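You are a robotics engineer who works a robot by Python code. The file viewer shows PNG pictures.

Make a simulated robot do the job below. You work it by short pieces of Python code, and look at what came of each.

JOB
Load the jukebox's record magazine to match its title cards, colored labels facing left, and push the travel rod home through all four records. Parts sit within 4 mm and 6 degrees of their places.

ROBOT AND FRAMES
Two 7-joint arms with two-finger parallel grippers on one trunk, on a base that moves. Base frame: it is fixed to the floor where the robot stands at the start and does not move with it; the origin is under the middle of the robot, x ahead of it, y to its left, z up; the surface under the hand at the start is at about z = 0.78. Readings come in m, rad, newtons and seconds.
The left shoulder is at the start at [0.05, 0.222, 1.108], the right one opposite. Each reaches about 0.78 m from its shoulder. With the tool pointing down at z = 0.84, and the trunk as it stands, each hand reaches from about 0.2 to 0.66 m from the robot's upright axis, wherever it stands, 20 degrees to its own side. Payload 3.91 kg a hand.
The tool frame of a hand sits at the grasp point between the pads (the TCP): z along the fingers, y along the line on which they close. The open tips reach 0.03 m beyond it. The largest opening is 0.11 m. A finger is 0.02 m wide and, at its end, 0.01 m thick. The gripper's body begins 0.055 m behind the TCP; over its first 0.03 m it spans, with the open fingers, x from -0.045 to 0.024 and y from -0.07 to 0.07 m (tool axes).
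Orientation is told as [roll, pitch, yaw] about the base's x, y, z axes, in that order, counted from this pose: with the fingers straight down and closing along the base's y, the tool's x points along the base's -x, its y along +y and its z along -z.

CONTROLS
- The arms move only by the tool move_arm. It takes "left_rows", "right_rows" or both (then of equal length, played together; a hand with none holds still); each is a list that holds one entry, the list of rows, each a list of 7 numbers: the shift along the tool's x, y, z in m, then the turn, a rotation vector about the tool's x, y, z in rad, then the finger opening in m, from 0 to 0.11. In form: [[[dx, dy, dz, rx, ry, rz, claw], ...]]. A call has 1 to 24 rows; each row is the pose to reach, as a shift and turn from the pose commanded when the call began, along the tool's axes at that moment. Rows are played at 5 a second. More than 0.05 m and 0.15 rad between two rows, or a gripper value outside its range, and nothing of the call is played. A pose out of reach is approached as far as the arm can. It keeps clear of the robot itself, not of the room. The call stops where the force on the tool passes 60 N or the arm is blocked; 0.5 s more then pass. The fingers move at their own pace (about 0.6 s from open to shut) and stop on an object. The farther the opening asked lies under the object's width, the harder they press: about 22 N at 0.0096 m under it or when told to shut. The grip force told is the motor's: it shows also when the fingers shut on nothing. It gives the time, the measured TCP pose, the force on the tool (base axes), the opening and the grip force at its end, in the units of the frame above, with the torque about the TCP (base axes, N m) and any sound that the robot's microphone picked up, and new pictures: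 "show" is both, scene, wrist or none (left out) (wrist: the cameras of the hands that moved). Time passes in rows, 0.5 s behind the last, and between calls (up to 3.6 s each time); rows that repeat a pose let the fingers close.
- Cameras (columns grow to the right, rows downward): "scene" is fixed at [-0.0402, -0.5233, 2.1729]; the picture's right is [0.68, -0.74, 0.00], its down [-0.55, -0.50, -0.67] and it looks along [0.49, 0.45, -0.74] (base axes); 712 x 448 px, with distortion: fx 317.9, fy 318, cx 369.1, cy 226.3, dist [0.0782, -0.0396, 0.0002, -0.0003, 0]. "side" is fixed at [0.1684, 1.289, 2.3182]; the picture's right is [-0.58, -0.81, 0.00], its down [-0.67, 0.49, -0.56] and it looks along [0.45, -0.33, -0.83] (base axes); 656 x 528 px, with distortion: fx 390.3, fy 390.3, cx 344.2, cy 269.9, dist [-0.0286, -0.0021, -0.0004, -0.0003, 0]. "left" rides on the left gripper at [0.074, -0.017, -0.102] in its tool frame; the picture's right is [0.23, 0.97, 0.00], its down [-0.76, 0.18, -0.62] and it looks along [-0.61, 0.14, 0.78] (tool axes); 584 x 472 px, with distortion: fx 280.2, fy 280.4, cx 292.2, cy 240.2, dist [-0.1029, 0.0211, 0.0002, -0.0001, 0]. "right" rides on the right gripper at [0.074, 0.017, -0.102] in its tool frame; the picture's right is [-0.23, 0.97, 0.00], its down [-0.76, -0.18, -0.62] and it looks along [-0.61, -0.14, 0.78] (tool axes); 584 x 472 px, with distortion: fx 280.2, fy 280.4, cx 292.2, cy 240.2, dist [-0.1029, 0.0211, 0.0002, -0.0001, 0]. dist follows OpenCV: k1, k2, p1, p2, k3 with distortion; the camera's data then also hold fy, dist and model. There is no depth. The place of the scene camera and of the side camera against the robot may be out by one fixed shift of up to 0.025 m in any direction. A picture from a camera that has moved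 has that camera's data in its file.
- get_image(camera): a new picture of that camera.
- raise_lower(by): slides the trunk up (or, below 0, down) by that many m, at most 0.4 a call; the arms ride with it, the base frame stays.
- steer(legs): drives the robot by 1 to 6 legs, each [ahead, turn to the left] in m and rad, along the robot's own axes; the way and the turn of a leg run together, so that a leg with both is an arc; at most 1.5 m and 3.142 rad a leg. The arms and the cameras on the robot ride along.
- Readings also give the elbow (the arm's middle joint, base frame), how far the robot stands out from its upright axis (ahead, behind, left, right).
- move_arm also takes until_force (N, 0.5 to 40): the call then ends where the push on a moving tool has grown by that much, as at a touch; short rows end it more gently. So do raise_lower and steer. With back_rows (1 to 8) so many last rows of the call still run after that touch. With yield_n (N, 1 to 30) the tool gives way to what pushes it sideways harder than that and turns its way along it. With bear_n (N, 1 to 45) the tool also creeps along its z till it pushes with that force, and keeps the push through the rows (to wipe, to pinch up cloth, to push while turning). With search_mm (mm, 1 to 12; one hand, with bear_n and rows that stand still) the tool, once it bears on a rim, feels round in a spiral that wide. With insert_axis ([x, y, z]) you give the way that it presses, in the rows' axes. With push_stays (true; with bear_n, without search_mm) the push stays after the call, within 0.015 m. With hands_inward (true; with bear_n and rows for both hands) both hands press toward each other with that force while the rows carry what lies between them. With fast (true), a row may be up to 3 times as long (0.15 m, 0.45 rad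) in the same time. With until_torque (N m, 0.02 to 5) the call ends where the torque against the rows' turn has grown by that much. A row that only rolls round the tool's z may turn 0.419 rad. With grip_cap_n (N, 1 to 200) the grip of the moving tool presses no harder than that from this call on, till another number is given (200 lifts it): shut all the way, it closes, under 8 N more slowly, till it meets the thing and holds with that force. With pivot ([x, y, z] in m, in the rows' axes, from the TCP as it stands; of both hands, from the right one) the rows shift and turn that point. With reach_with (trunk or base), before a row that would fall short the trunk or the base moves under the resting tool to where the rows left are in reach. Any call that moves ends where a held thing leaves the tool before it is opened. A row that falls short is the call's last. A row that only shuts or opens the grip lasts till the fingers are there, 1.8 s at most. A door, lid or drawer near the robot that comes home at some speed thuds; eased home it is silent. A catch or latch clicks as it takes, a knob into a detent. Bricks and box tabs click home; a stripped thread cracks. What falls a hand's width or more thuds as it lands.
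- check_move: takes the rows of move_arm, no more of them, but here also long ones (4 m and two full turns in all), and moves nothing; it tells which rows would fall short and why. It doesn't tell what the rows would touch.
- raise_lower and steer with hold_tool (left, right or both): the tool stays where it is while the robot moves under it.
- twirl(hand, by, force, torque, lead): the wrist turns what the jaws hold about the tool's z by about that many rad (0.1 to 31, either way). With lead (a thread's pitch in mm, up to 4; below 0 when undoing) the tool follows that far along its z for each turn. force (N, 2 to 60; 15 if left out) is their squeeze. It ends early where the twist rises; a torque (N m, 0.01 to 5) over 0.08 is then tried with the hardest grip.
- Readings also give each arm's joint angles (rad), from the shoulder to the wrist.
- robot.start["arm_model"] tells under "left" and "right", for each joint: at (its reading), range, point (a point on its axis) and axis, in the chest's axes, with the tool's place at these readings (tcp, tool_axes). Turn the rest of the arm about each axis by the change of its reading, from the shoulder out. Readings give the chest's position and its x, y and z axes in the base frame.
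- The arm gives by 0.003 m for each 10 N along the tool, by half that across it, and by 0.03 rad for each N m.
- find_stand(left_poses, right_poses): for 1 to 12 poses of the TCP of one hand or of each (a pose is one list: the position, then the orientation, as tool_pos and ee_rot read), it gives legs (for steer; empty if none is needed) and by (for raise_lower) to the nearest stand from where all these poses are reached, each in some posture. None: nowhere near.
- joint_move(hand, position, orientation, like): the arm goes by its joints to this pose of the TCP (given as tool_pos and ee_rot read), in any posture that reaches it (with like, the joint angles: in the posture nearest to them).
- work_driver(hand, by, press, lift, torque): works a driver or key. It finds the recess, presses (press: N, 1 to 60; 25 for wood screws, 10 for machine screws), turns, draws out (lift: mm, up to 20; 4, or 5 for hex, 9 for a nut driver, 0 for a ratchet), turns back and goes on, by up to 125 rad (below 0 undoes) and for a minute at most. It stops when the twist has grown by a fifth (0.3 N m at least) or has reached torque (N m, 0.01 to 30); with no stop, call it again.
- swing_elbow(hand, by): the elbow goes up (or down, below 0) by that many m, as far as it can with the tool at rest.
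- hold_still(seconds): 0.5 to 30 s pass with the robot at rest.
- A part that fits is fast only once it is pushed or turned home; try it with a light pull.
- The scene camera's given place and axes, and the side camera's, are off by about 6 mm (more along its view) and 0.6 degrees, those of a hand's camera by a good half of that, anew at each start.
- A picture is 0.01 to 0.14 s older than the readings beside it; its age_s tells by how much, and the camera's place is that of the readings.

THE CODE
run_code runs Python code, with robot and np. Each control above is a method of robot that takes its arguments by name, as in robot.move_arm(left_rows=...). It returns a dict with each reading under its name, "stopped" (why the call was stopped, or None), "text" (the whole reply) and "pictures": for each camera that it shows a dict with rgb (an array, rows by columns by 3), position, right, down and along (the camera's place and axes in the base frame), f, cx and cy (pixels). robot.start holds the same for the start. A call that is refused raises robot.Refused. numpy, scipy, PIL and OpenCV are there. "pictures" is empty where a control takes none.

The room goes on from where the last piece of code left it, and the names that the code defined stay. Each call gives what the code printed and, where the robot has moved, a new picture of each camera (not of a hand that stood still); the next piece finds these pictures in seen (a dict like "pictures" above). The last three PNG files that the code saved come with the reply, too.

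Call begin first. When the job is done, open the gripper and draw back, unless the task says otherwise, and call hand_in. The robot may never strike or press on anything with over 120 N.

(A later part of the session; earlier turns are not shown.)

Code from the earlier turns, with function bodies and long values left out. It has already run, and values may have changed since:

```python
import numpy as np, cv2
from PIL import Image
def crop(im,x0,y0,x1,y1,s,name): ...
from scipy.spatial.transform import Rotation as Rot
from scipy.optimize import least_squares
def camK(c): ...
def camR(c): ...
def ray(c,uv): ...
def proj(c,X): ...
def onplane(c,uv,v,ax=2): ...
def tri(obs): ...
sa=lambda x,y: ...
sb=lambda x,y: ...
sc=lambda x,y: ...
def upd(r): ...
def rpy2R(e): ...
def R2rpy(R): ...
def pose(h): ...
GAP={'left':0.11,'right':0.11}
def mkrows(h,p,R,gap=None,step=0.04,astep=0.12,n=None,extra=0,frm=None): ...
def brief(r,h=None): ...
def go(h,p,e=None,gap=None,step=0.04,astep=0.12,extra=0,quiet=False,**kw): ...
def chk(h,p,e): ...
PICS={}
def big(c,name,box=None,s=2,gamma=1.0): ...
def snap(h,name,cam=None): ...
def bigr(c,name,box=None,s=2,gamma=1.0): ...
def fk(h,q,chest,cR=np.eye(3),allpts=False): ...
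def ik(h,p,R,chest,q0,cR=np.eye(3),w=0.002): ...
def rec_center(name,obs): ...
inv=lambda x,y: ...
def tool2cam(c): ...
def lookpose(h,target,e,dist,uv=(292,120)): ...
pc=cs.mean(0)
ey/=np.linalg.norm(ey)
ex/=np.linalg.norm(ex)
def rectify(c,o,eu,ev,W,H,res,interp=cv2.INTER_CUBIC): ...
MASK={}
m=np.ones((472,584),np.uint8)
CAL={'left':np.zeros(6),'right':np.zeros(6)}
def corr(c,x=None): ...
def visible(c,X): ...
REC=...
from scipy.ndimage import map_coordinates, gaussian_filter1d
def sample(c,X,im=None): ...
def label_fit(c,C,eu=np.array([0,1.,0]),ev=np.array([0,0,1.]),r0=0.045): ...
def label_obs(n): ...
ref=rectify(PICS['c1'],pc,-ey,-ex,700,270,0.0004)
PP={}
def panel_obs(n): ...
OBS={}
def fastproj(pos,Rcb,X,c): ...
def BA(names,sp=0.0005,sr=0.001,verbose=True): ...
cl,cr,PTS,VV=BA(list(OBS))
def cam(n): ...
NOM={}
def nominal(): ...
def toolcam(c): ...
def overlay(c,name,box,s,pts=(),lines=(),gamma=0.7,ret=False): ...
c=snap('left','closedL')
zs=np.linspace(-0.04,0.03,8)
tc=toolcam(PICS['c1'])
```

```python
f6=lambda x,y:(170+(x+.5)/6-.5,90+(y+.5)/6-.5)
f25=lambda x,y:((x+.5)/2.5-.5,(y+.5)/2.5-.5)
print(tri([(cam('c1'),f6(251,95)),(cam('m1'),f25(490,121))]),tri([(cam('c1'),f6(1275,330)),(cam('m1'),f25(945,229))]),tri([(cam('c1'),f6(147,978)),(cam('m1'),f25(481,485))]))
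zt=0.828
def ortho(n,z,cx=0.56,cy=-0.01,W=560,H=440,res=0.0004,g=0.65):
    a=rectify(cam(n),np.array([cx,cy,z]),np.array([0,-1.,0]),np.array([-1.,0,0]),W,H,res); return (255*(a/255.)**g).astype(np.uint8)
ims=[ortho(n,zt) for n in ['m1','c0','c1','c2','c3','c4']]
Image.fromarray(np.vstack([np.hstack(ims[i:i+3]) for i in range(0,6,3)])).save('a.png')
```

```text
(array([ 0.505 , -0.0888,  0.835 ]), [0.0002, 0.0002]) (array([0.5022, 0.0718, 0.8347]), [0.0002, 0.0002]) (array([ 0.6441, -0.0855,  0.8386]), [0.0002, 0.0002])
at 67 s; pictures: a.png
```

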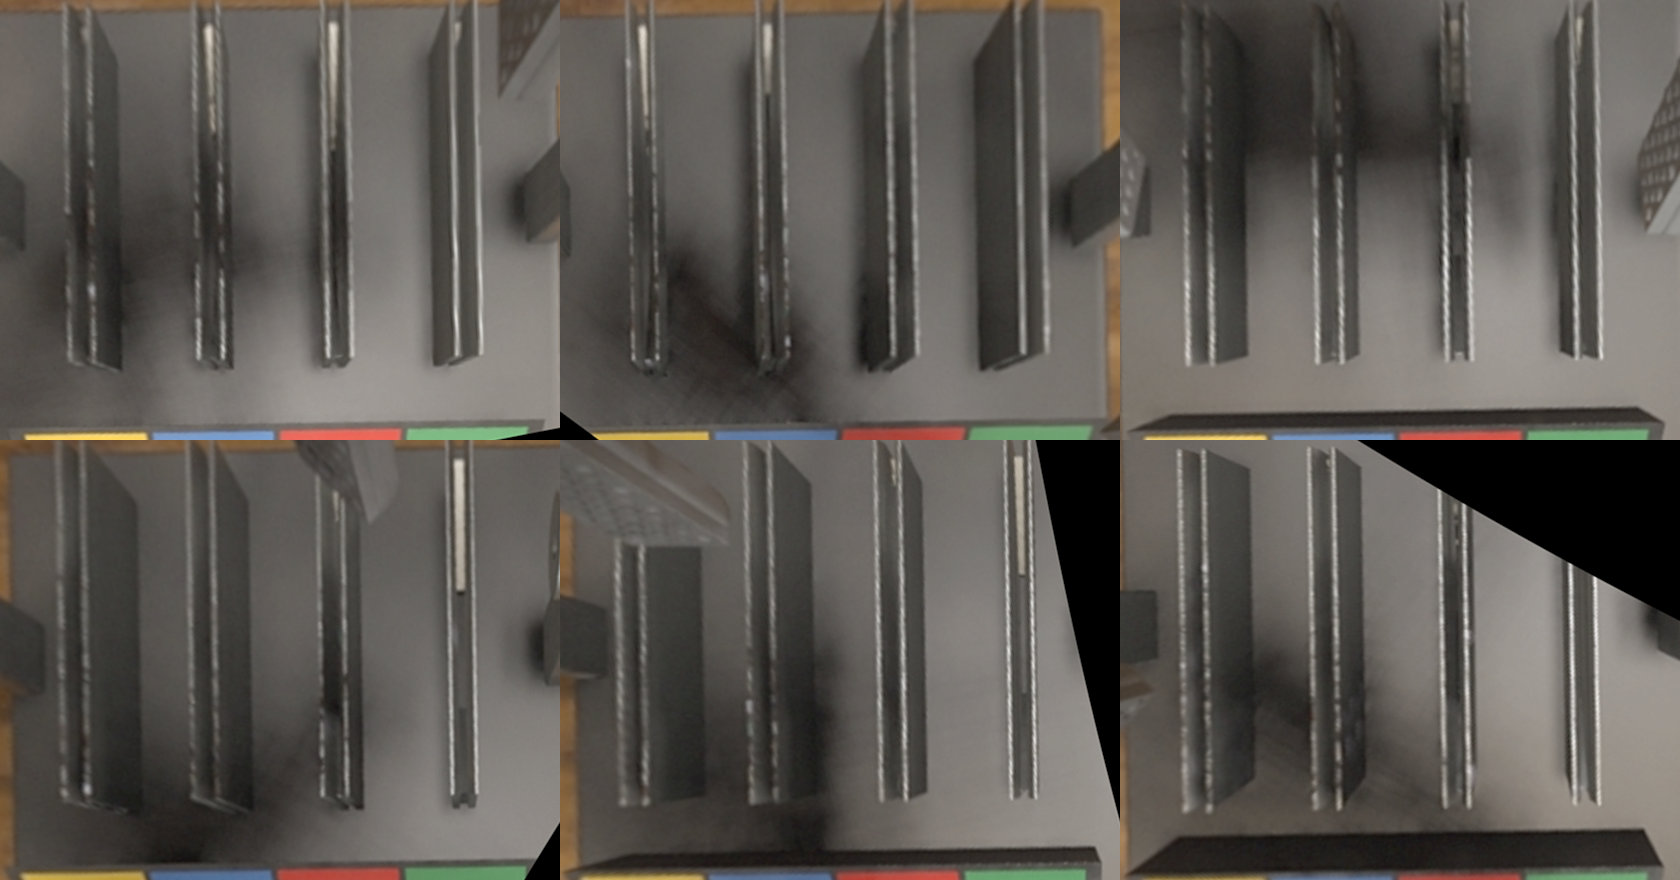

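```python
vs=['m1','c0','c1','c2','c3','c4','c5']
GR={n:cv2.cvtColor(np.asarray(PICS[n]['rgb']),cv2.COLOR_RGB2GRAY).astype(float) for n in vs}
RID={n:cv2.GaussianBlur(GR[n],(0,0),0.6)-cv2.GaussianBlur(GR[n],(0,0),1.6) for n in vs}
CM={n:cam(n) for n in vs}
def lipprof(z,th,ys,ns=vs):
    xs=np.linspace(-0.06,0.06,25); tot=[]
    X=np.stack([0.573+xs[None,:]-np.sin(th)*(ys[:,None]+0.008),ys[:,None]+xs[None,:]*np.tan(th),z+0*xs[None,:]+0*ys[:,None]],-1)
    for n in ns:
        uv=proj(CM[n],X.reshape(-1,3)); ok=visible(CM[n],X.reshape(-1,3))
        v=map_coordinates(RID[n],[uv[:,1],uv[:,0]],order=1)*ok; tot.append(np.clip(v,-8,8).reshape(X.shape[:2]).mean(1))
    return np.array(tot)
ys=np.arange(-0.095,0.08,0.0002)
best=[]
for z in np.arange(0.830,0.8405,0.001):
    for th in np.arange(0.0,0.026,0.004):
        p=lipprof(z,th,ys).sum(0); best.append((np.sum(np.clip(p,0,None)**2),z,th))
best.sort(reverse=True); print(best[:5])
_,zt,th=best[0]
from scipy.signal import find_peaks
p=lipprof(zt,th,ys); pk,_=find_peaks(p.sum(0),height=8); print(ys[pk],p.sum(0)[pk])
ims=[ortho(n,zt,cx=0.572,H=420) for n in ['m1','c0','c1','c2','c3','c4']]
Image.fromarray(np.vstack([np.hstack(ims[i:i+3]) for i in range(0,6,3)])).save('a.png')
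```

```text
[(np.float64(153964.99697352387), np.float64(0.837), np.float64(0.016)), (np.float64(152601.65144720417), np.float64(0.837), np.float64(0.02)), (np.float64(152126.47149951616), np.float64(0.838), np.float64(0.016)), (np.float64(151015.29590890024), np.float64(0.838), np.float64(0.02)), (np.float64(144801.06755755586), np.float64(0.837), np.float64(0.012))]
[-0.0872 -0.078  -0.0374 -0.0278  0.0128  0.0222  0.063   0.0722] [53.12   53.3629 50.8558 50.4871 46.6318 47.6219 44.4343 46.2414]
at 67 s; pictures: a.png
```

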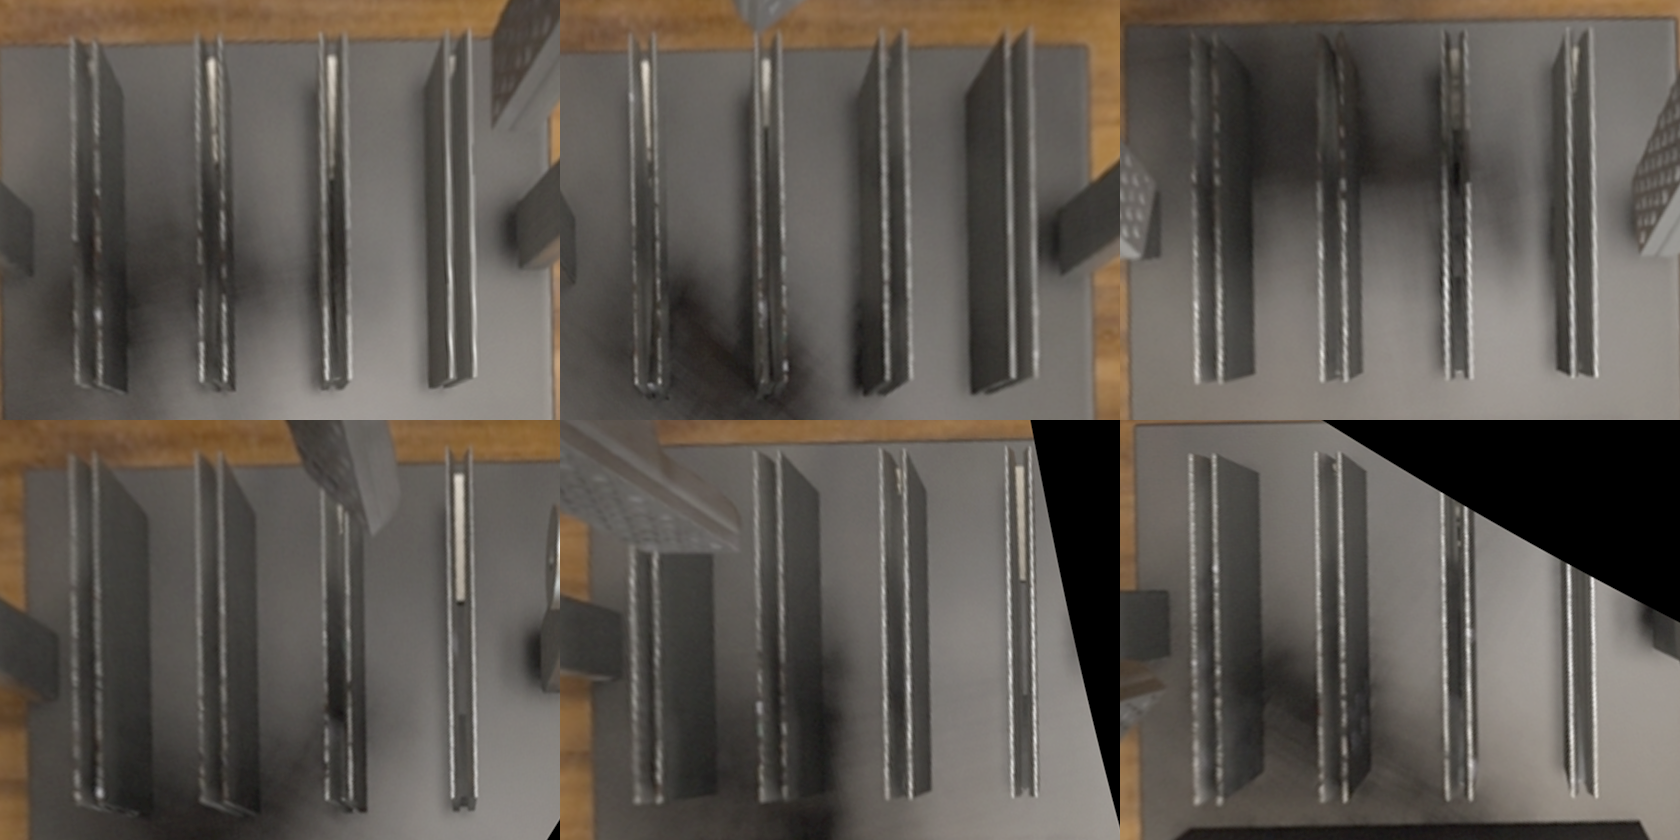

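```python
TH=0.0175
SLOT={'yellow':np.array([0.5724,0.0676]),'blue':np.array([0.5733,0.0175]),'red':np.array([0.5741,-0.0326]),'green':np.array([0.575,-0.0826])}
REC['blue']=[0.8462,0.3428,0.885];REC['orange']=[0.8498,0.153,0.885];REC['green']=[0.8526,-0.0378,0.885];REC['red']=[0.8562,-0.229,0.885];REC['yellow']=[0.8595,-0.42,0.885];REC['purple']=[0.863,-0.61,0.885]
def gpose(C,yaw,pitch,r):
    R=rpy2R([0,pitch,yaw]); return np.array(C)-R[:,2]*r,R
C=np.array(REC['blue'])+[0.001,0,0]
p,R=gpose(C,np.pi/2+TH,-0.12,0.145)
print(p,chk('left',p,R))
go('left',[0.74,0.22,1.08],[0,0,0.9],gap=0.05,quiet=True)
go('left',p+[0,0,0.03],R,quiet=True)
go('left',p,R,extra=3)
c=snap('left','pb1')
def circ(C,n,r,a0=0,a1=2*np.pi,N=120):
    n=np.array(n,float);n/=np.linalg.norm(n);v=np.array([0,0,1.])-n*n[2];v/=np.linalg.norm(v);u=np.cross(v,n)
    a=np.linspace(a0,a1,N); return np.array(C)+r*(np.sin(a)[:,None]*u+np.cos(a)[:,None]*v)
nx=np.array([np.cos(TH),np.sin(TH),0]); ny=np.array([-np.sin(TH),np.cos(TH),0])
a=overlay(cam('pb1'),'a.png',(200,0,380,290),4,ret=True); b=overlay(cam('pb1'),'a.png',(200,0,380,290),4,lines=[circ(C,nx,0.0875)],ret=True)
Image.fromarray(np.hstack([a,b])).save('a.png')
```

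```text
[0.8475 0.3254 1.029 ] every row is in reach
left pos [0.8478 0.3241 1.03  ] rpy [ 0.    -0.125  1.587] F [0.5, -0.4, -0.7] T [0.0, 0.03, 0.0] gap 0.0497 gf 0.1 q [1.866, 0.812, -2.012, 0.798, -1.395, 1.573, -1.417] elb [0.5594, 0.322, 1.218]
   stopped: None | base [0.2231, -0.0466, -0.203] chest [0.2197, -0.044, 1.1619] t 71.2 {}
at 71 s; pictures: scene, left, side, a.png
```

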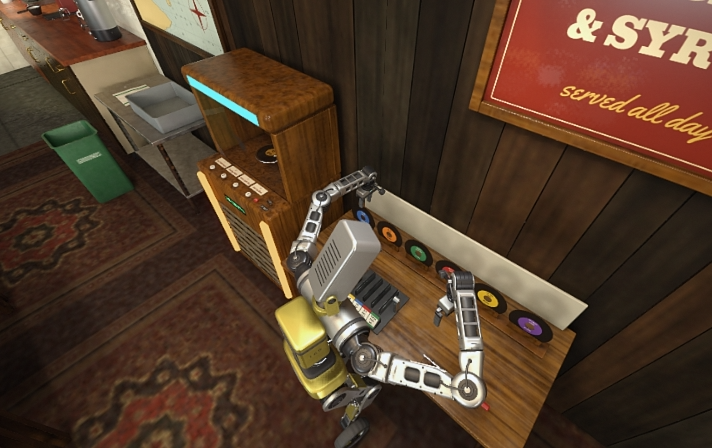

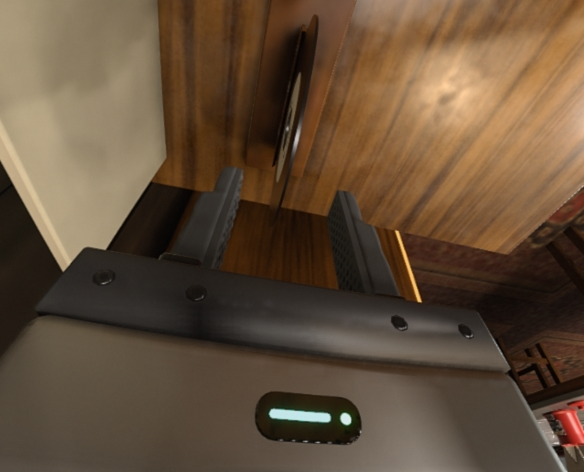

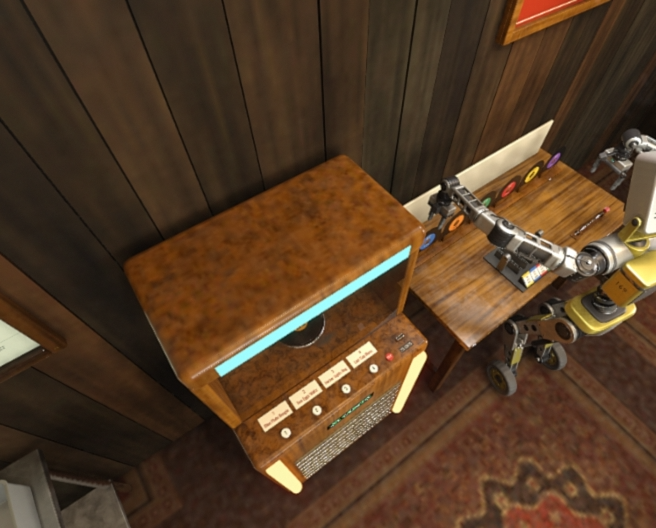

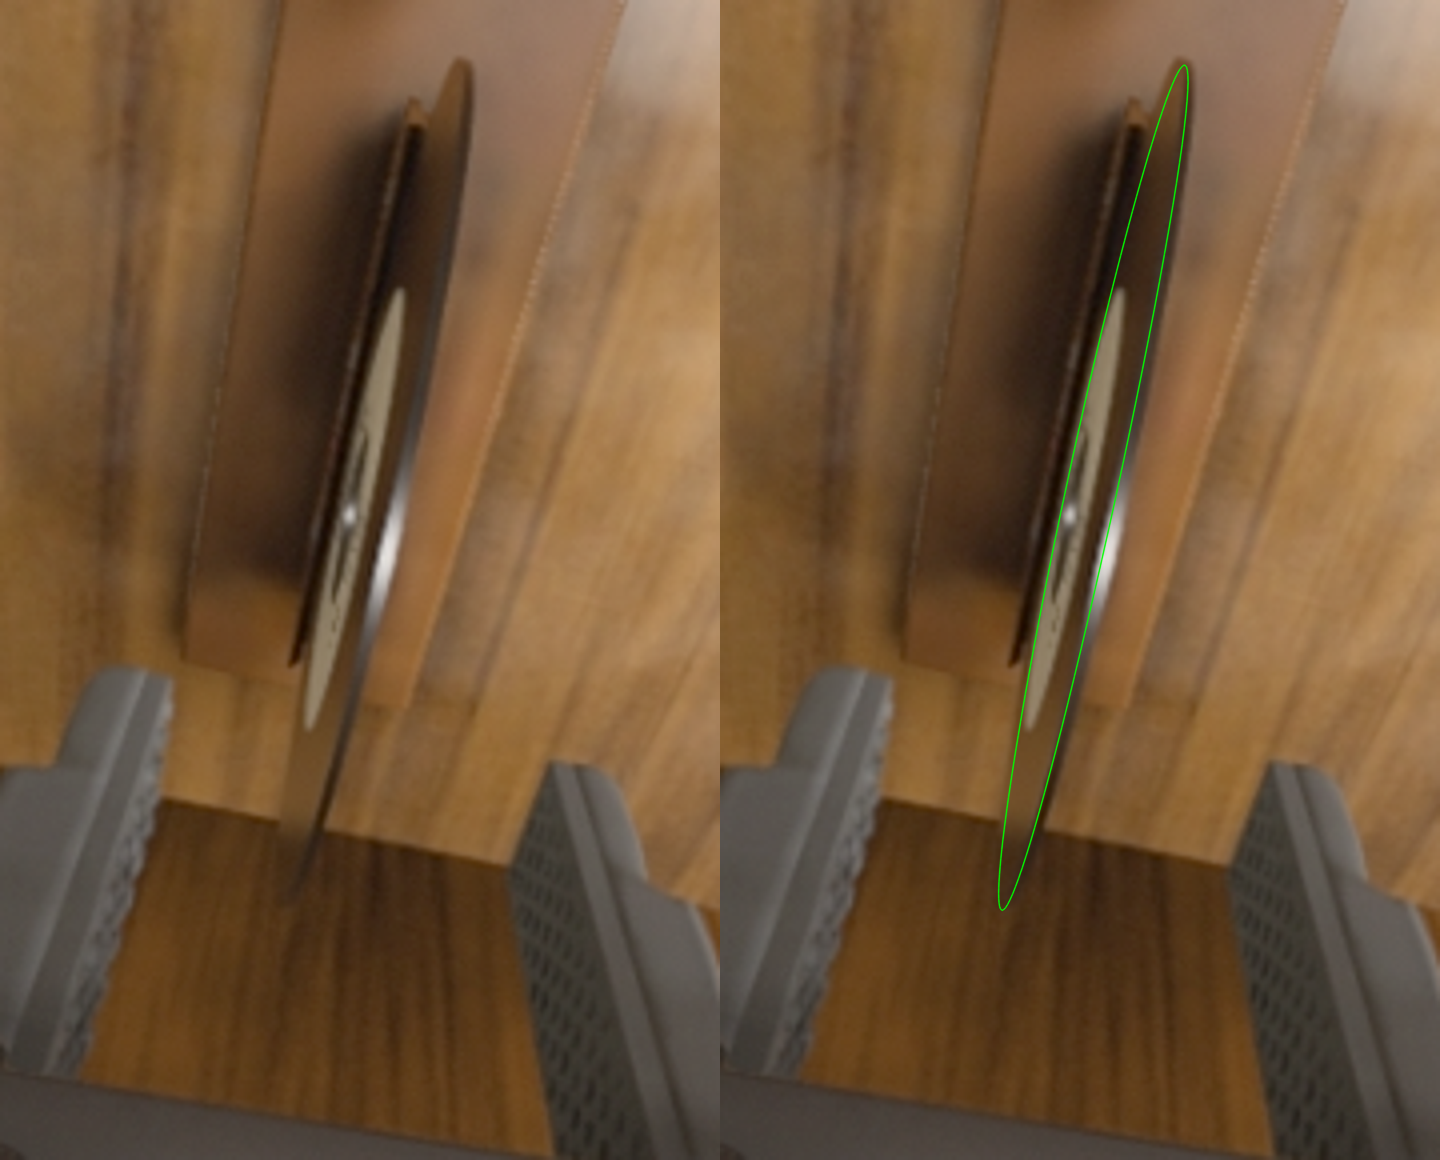

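```python
NOM={h:(np.array([0.074,-0.017*s,-0.1022]),NOM[h][1]) for h,s in [('left',1),('right',-1)]}
def camtool(n):
    c=PICS[n]; t,Rt=NOM[c['hand']]; R=camR(c).T@Rt.T; p=np.array(c['position'])-R@t
    if n in VV: p=p+VV[n][:3]; R=Rot.from_rotvec(VV[n][3:]).as_matrix()@R
    return p,R
def gof(h,frm,p,R,gap=None,step=0.02,astep=0.1,extra=2,**kw):
    if gap is not None: GAP[h]=gap
    rows=mkrows(h,p,R,step=step,astep=astep,extra=extra,frm=frm)
    r=upd(robot.move_arm(**{h+'_rows':[rows]},**kw)); brief(r,h); return r
def rel(h,d,rv=(0,0,0),gap=None,step=0.02,extra=2,**kw):
    p,R=pose(h); return gof(h,(p,R),p+np.array(d),Rot.from_rotvec(rv).as_matrix()@R,gap=gap,step=step,extra=extra,**kw)
def grip(h,gap,n=4,**kw):
    GAP[h]=gap; r=upd(robot.move_arm(**{h+'_rows':[[[0,0,0,0,0,0,gap]]*n]},**kw)); brief(r,h); return r
print(camtool('pb1')[0],R2rpy(camtool('pb1')[1]))
C=np.array([0.8469,0.3428,0.885])
p,R=gpose(C,np.pi/2+TH,-0.12,0.080)
gof('left',camtool('pb1'),p,R,gap=0.03,until_force=4)
snap('left','pb2'); print(camtool('pb2')[0],R2rpy(camtool('pb2')[1]),p)
def two(c,box,s,lines=(),pts=(),name='a.png',gamma=0.7):
    a=overlay(c,name,box,s,ret=True,gamma=gamma); b=overlay(c,name,box,s,lines=lines,pts=pts,ret=True,gamma=gamma); Image.fromarray(np.hstack([a,b])).save(name)
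two(toolcam(PICS['pb2']),(200,0,380,290),4,lines=[circ([0,0,0.08],[0,1,0],0.0875)])
```

```text
[0.8476 0.3243 1.0302] [-0.0015 -0.1259  1.5859]
left pos [0.848  0.3342 0.9627] rpy [ 0.    -0.125  1.587] F [-0.7, -0.1, -0.1] T [0.02, 0.0, 0.0] gap 0.0299 gf 0.0 q [1.731, 0.833, -2.005, 0.798, -1.396, 1.442, -1.419] elb [0.5616, 0.3264, 1.1874]
   stopped: None | base [0.2231, -0.0466, -0.203] chest [0.2195, -0.044, 1.1619] t 74.5 {}
[0.8467 0.3339 0.9624] [ 0.0002 -0.1262  1.5859] [0.8471 0.3332 0.9644]
at 74 s; pictures: scene, left, side, a.png
```

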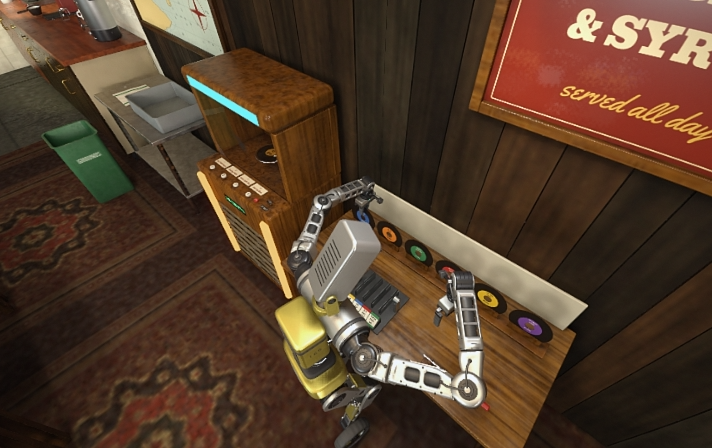

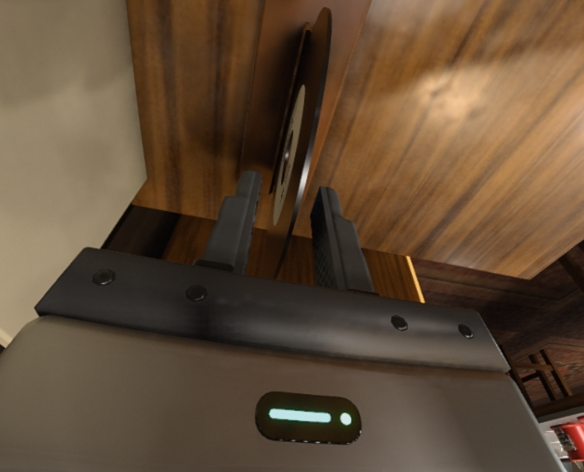

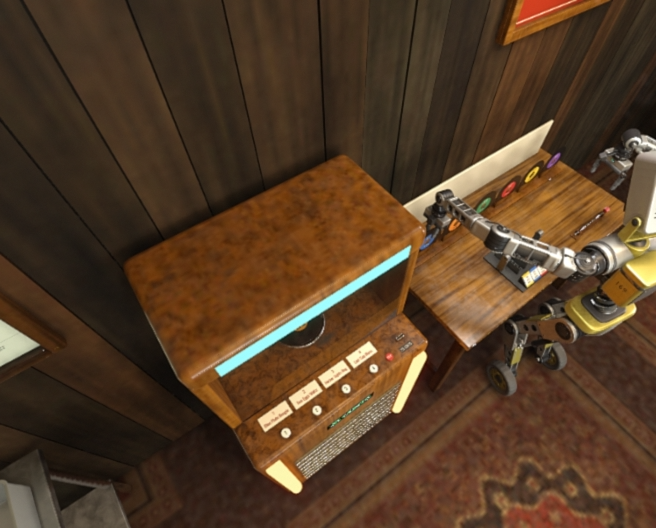

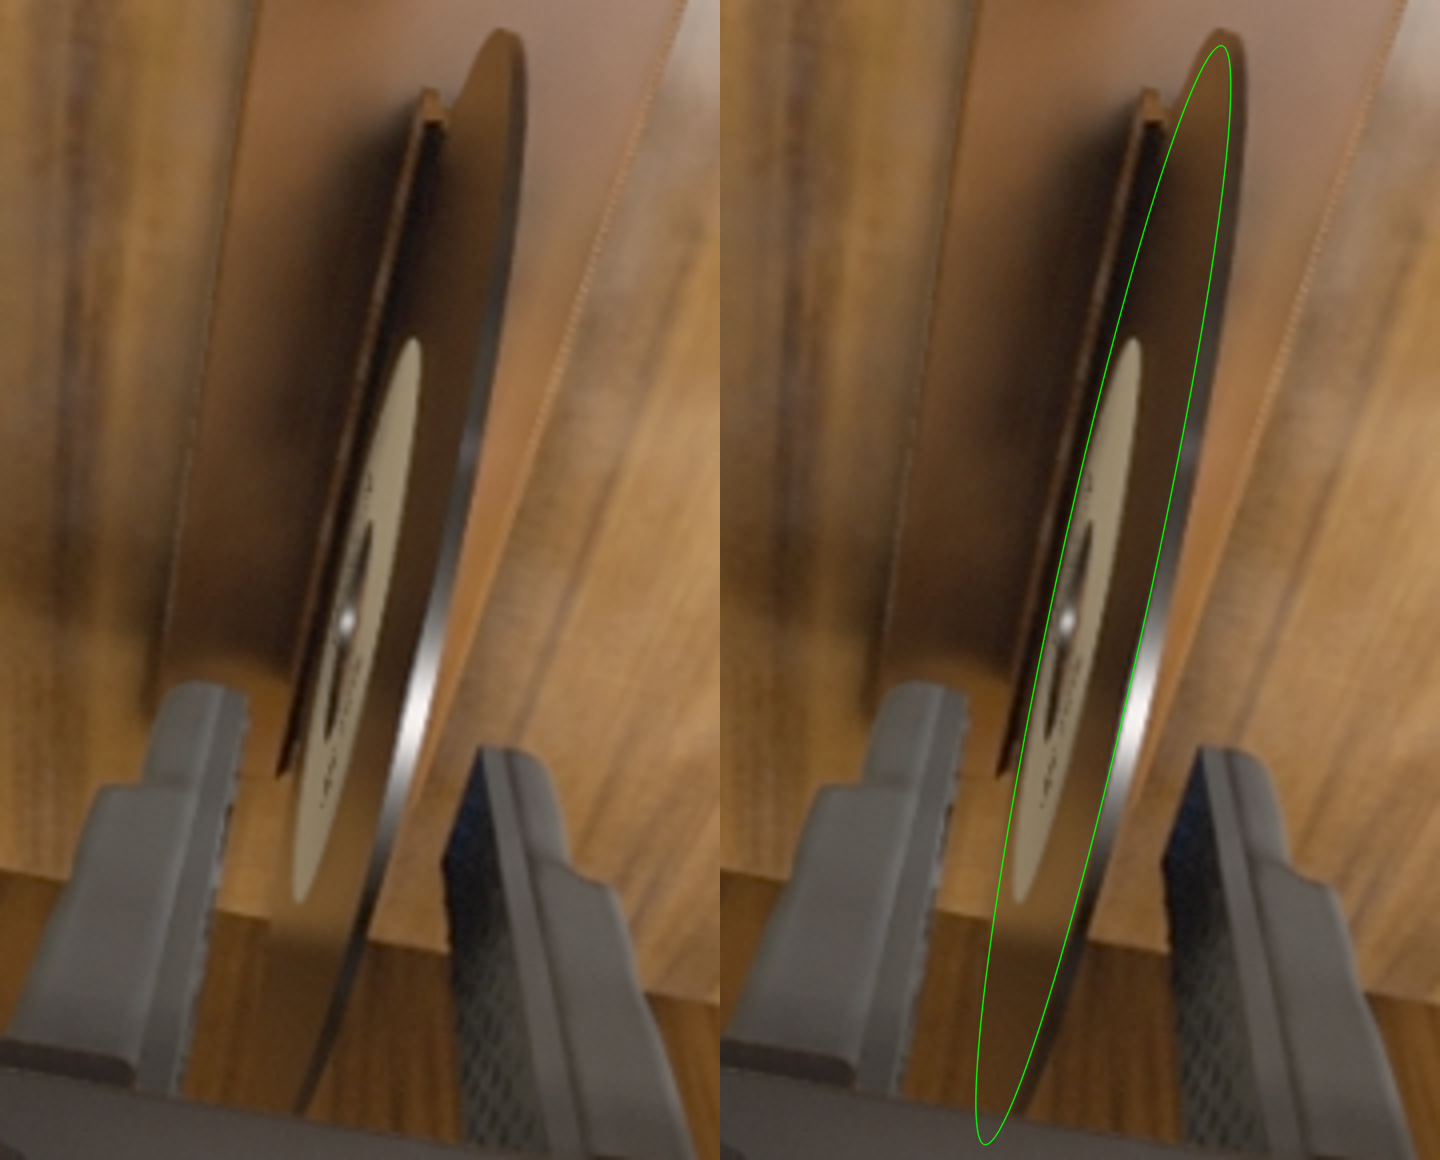

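```python
rel('left',[-0.0007,0,0],gap=0.014,extra=2)
r=grip('left',0.0,n=5)
snap('left','pb3')
two(toolcam(PICS['pb3']),(200,0,380,290),4,lines=[circ([0,0,0.078],[0,1,0],0.088)],name='a.png')
if np.linalg.norm(r['left_ft_force'])<6:
    r=rel('left',[0,0,0.06],step=0.01,until_force=6)
    snap('left','pb4')
    two(toolcam(PICS['pb4']),(200,0,380,290),4,lines=[circ([0,0,0.078],[0,1,0],0.088)],name='b.png')
```

```text
left pos [0.8453 0.3351 0.9636] rpy [-0.003 -0.117  1.584] F [-0.2, -0.7, 0.3] T [0.03, 0.0, 0.03] gap 0.014 gf 0.2 q [1.733, 0.841, -2.002, 0.808, -1.393, 1.442, -1.419] elb [0.5627, 0.328, 1.1885]
   stopped: None | base [0.2231, -0.0466, -0.203] chest [0.2195, -0.0441, 1.1619] t 75.5 {}
left pos [0.8482 0.3337 0.9639] rpy [-0.003 -0.118  1.586] F [1.1, -0.6, 0.2] T [0.02, -0.1, 0.0] gap 0.0014 gf 22.3 q [1.733, 0.84, -2.002, 0.806, -1.395, 1.44, -1.419] elb [0.5627, 0.328, 1.1885]
   stopped: None | base [0.2231, -0.0466, -0.203] chest [0.2196, -0.044, 1.1619] t 76.8 {}
left pos [0.847  0.3329 1.0243] rpy [-0.001 -0.117  1.584] F [0.5, -0.5, -0.1] T [-0.02, 0.04, 0.01] gap 0.0014 gf 22.3 q [1.841, 0.829, -1.984, 0.782, -1.41, 1.567, -1.443] elb [0.5585, 0.3249, 1.2116]
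   stopped: None | base [0.2231, -0.0466, -0.203] chest [0.2196, -0.044, 1.1619] t 79.8 {}
at 80 s; pictures: scene, left, side, a.png, b.png
```

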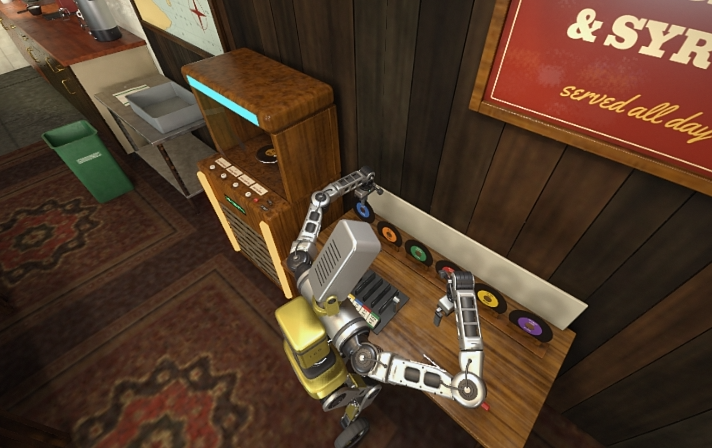

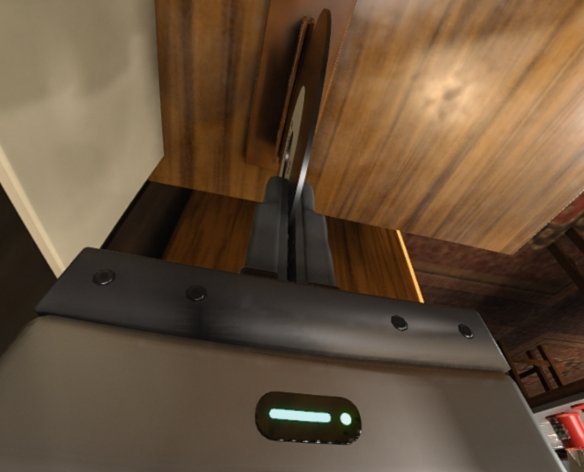

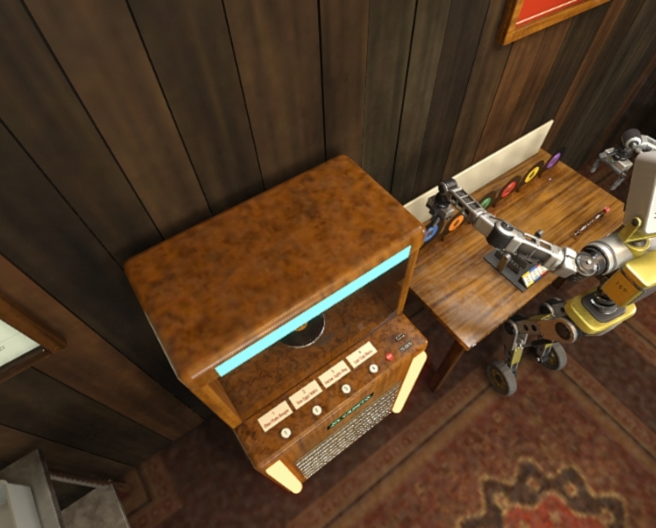

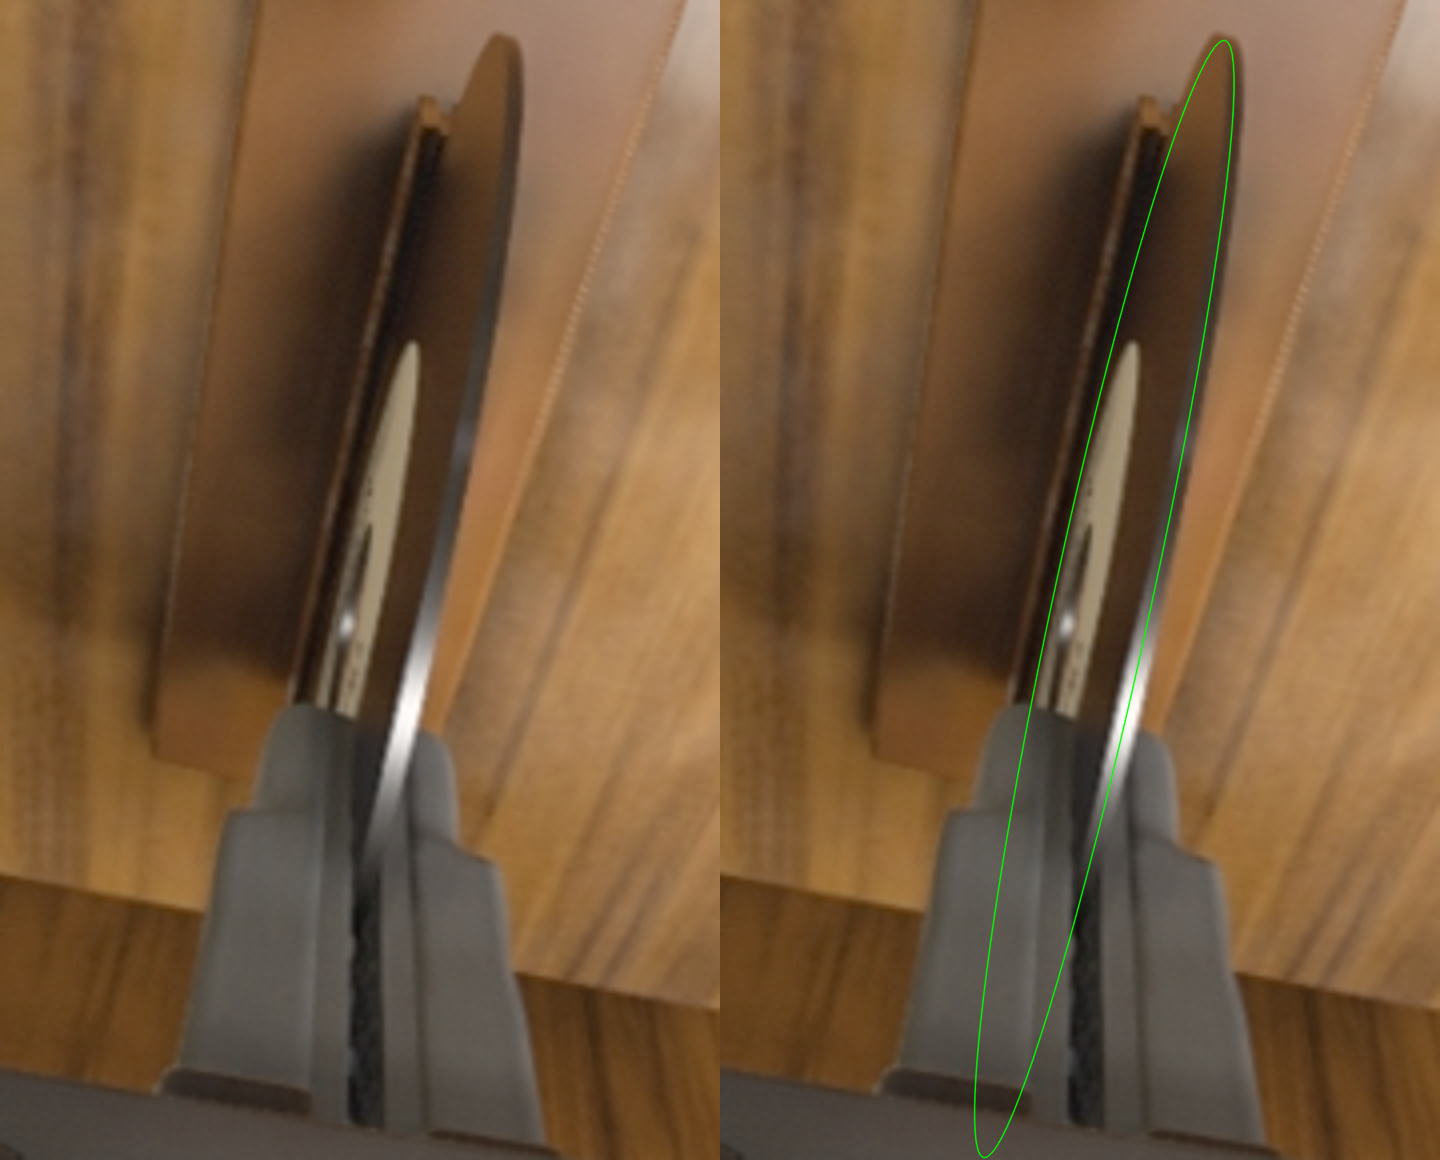

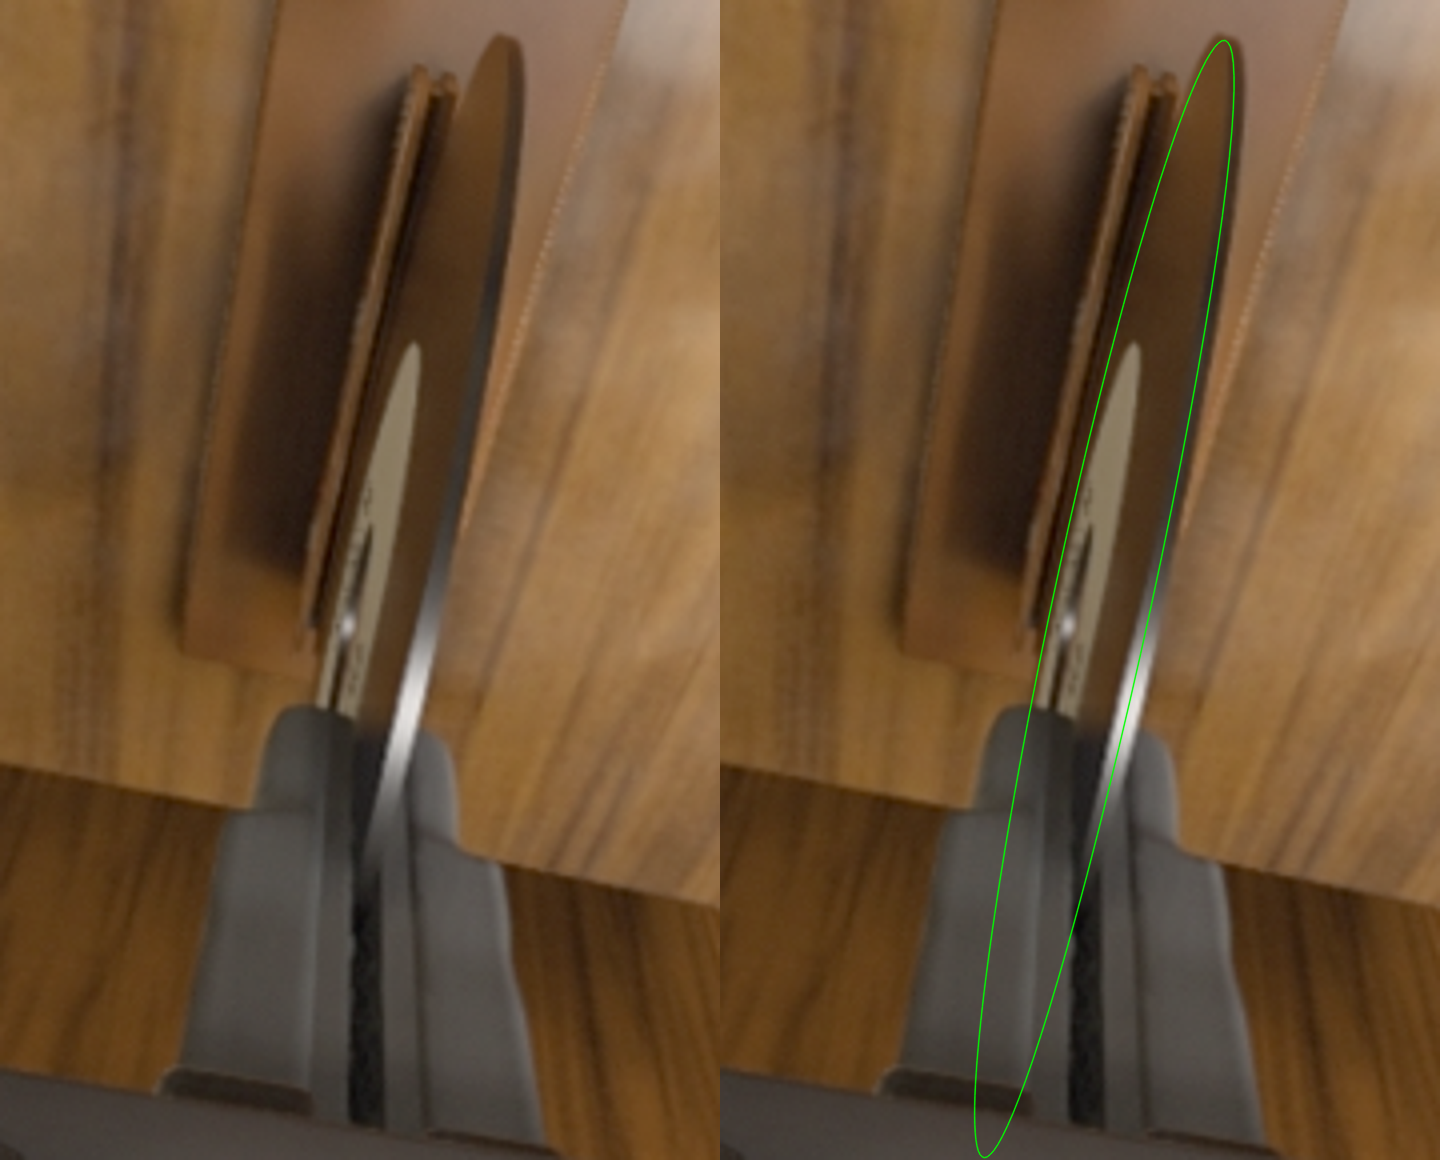

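```python
go('left',[0.72,0.33,1.08],[0,-0.12,np.pi/2],step=0.025,quiet=True)
go('left',[0.60,0.15,1.12],[0,-0.12,TH],step=0.025,astep=0.09,quiet=True)
p,R=gpose([*SLOT['blue'],1.03],TH,-0.12,0.078); go('left',p,R,step=0.025,quiet=True)
p,R=gpose([*SLOT['blue'],0.935],TH,-0.12,0.078); go('left',p,R,step=0.02,extra=3)
snap('left','sb1')
def lips(k,z=0.8375):
    c=np.array([*SLOT[k],z]); return [c+s*0.0047*ny+np.linspace(-0.07,0.07,15)[:,None]*nx for s in (-1,1)]
def lipfit(n,keys,show=True):
    # lateral offset and heading of the lip lines as seen in this picture, against the model
    c=cam(n); G=cv2.cvtColor(np.asarray(c['rgb']),cv2.COLOR_RGB2GRAY).astype(float); RD=cv2.GaussianBlur(G,(0,0),0.6)-cv2.GaussianBlur(G,(0,0),1.6)
    out={}
    for k in keys:
        ds=np.arange(-0.004,0.0041,0.0001); xs=np.linspace(-0.065,0.065,40); c0=np.array([*SLOT[k],0.8375]); sc_=[]
        for d in ds:
            X=np.concatenate([c0+(s*0.0047+d)*ny+xs[:,None]*nx for s in (-1,1)]); uv=proj(c,X)
            sc_.append(np.clip(map_coordinates(RD,[uv[:,1],uv[:,0]],order=1),-8,8).mean())
        out[k]=(round(ds[np.argmax(sc_)],4),round(max(sc_),1))
    print(out); return out
lipfit('sb1',SLOT)
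pt,Rt=camtool('sb1'); print('rec centre',pt+Rt[:,2]*0.078,R2rpy(Rt))
two(cam('sb1'),(170,0,400,250),4,lines=sum([lips(k) for k in SLOT],[]))
```

```text
left pos [0.5638 0.0182 1.0119] rpy [ 0.002 -0.122  0.013] F [0.2, -0.4, 0.2] T [0.0, 0.01, 0.01] gap 0.0014 gf 21.6 q [2.068, 0.705, -1.936, 2.309, -1.431, 1.326, -1.398] elb [0.5559, 0.295, 1.2722]
   stopped: None | base [0.2231, -0.0466, -0.203] chest [0.2211, -0.0452, 1.1643] t 88.9 {}
{'yellow': (np.float64(0.0004), np.float64(6.2)), 'blue': (np.float64(0.0005), np.float64(4.8)), 'red': (np.float64(0.0004), np.float64(8.0)), 'green': (np.float64(0.0005), np.float64(7.9))}
rec centre [0.574  0.0181 0.9341] [ 0.0032 -0.1218  0.0114]
at 89 s; pictures: scene, left, side, a.png
```

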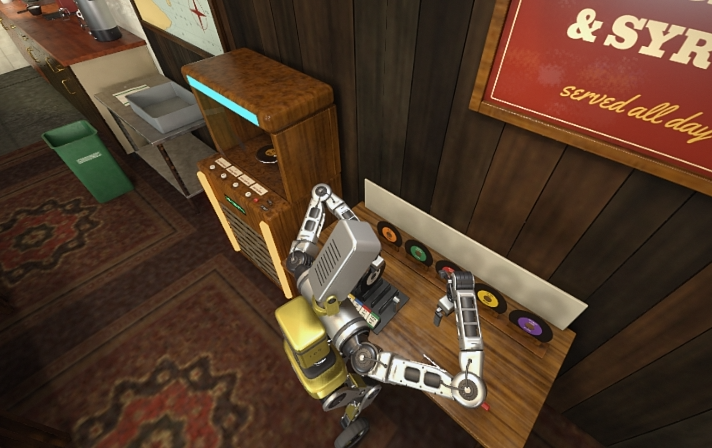

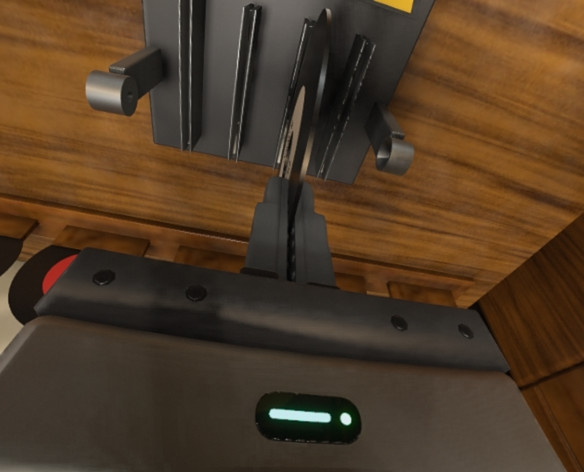

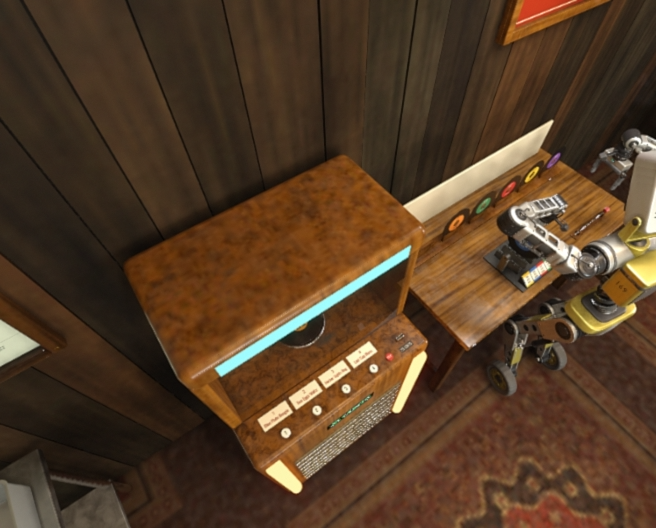

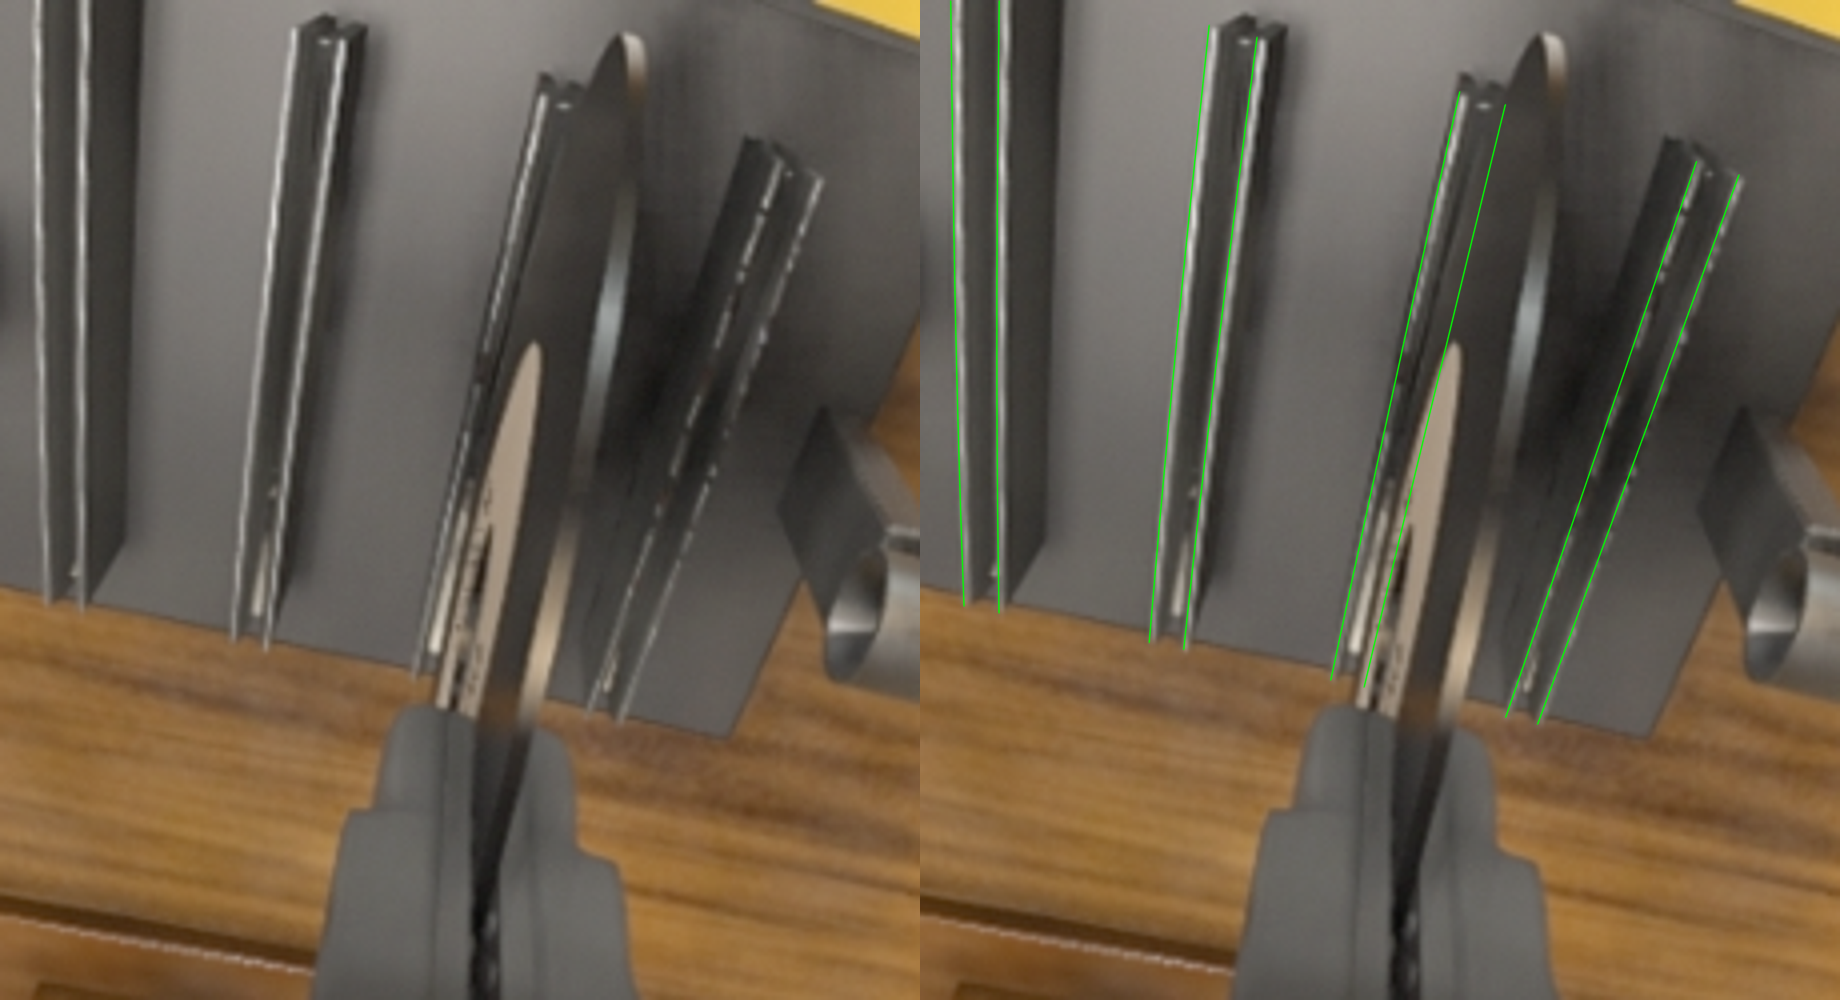

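```python
p,R=gpose([0.5733,0.0180,0.935],TH,-0.12,0.078)
gof('left',camtool('sb1'),p,R,extra=1)
r=rel('left',[0,0,-0.035],step=0.005,until_force=3,extra=1)
if not r['stopped']:
    r=rel('left',[0,0,-0.022],step=0.001,until_force=2.5,extra=1)
snap('left','sb2'); pt,Rt=camtool('sb2'); print('rec centre',pt+Rt[:,2]*0.078,R2rpy(Rt)); lipfit('sb2',SLOT)
two(toolcam(PICS['sb2']),(170,0,400,250),4,lines=[circ([0,0,0.078],[0,1,0],0.088)])
```

```text
left pos [0.5636 0.0171 1.0125] rpy [ 0.003 -0.12   0.022] F [0.1, 0.0, 0.7] T [0.02, 0.02, 0.0] gap 0.0014 gf 21.8 q [2.07, 0.702, -1.934, 2.309, -1.426, 1.328, -1.388] elb [0.5596, 0.2951, 1.2711]
   stopped: None | base [0.2231, -0.0466, -0.203] chest [0.221, -0.0452, 1.1643] t 89.4 {}
left pos [0.5626 0.017  0.9795] rpy [ 0.002 -0.122  0.022] F [-0.1, -1.2, -0.3] T [0.02, 0.01, 0.02] gap 0.0014 gf 21.3 q [2.011, 0.681, -2.005, 2.32, -1.538, 1.267, -1.344] elb [0.5671, 0.2866, 1.2593]
   stopped: None | base [0.2231, -0.0466, -0.203] chest [0.2205, -0.0438, 1.1623] t 91.6 {}
left pos [0.5637 0.0177 0.9647] rpy [ 0.003 -0.122  0.022] F [0.5, 0.1, -0.5] T [0.01, -0.01, 0.01] gap 0.0014 gf 21.8 q [1.976, 0.672, -2.028, 2.318, -1.59, 1.248, -1.325] elb [0.5697, 0.2828, 1.25]
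   stopped: stopped in row 17 (left hand): the force on the tool changed by as much as was asked; the commanded pose now lies on the row's line, as far along as the tool got | base [0.2231, -0.0466, -0.203] chest [0.2205, -0.0438, 1.1623] t 95.6 {}
rec centre [0.5732 0.0173 0.887 ] [ 0.0021 -0.1219  0.0221]
{'yellow': (np.float64(0.0001), np.float64(5.7)), 'blue': (np.float64(0.0005), np.float64(3.2)), 'red': (np.float64(0.0002), np.float64(7.8)), 'green': (np.float64(-0.0), np.float64(8.0))}
at 96 s; pictures: scene, left, side, a.png
```

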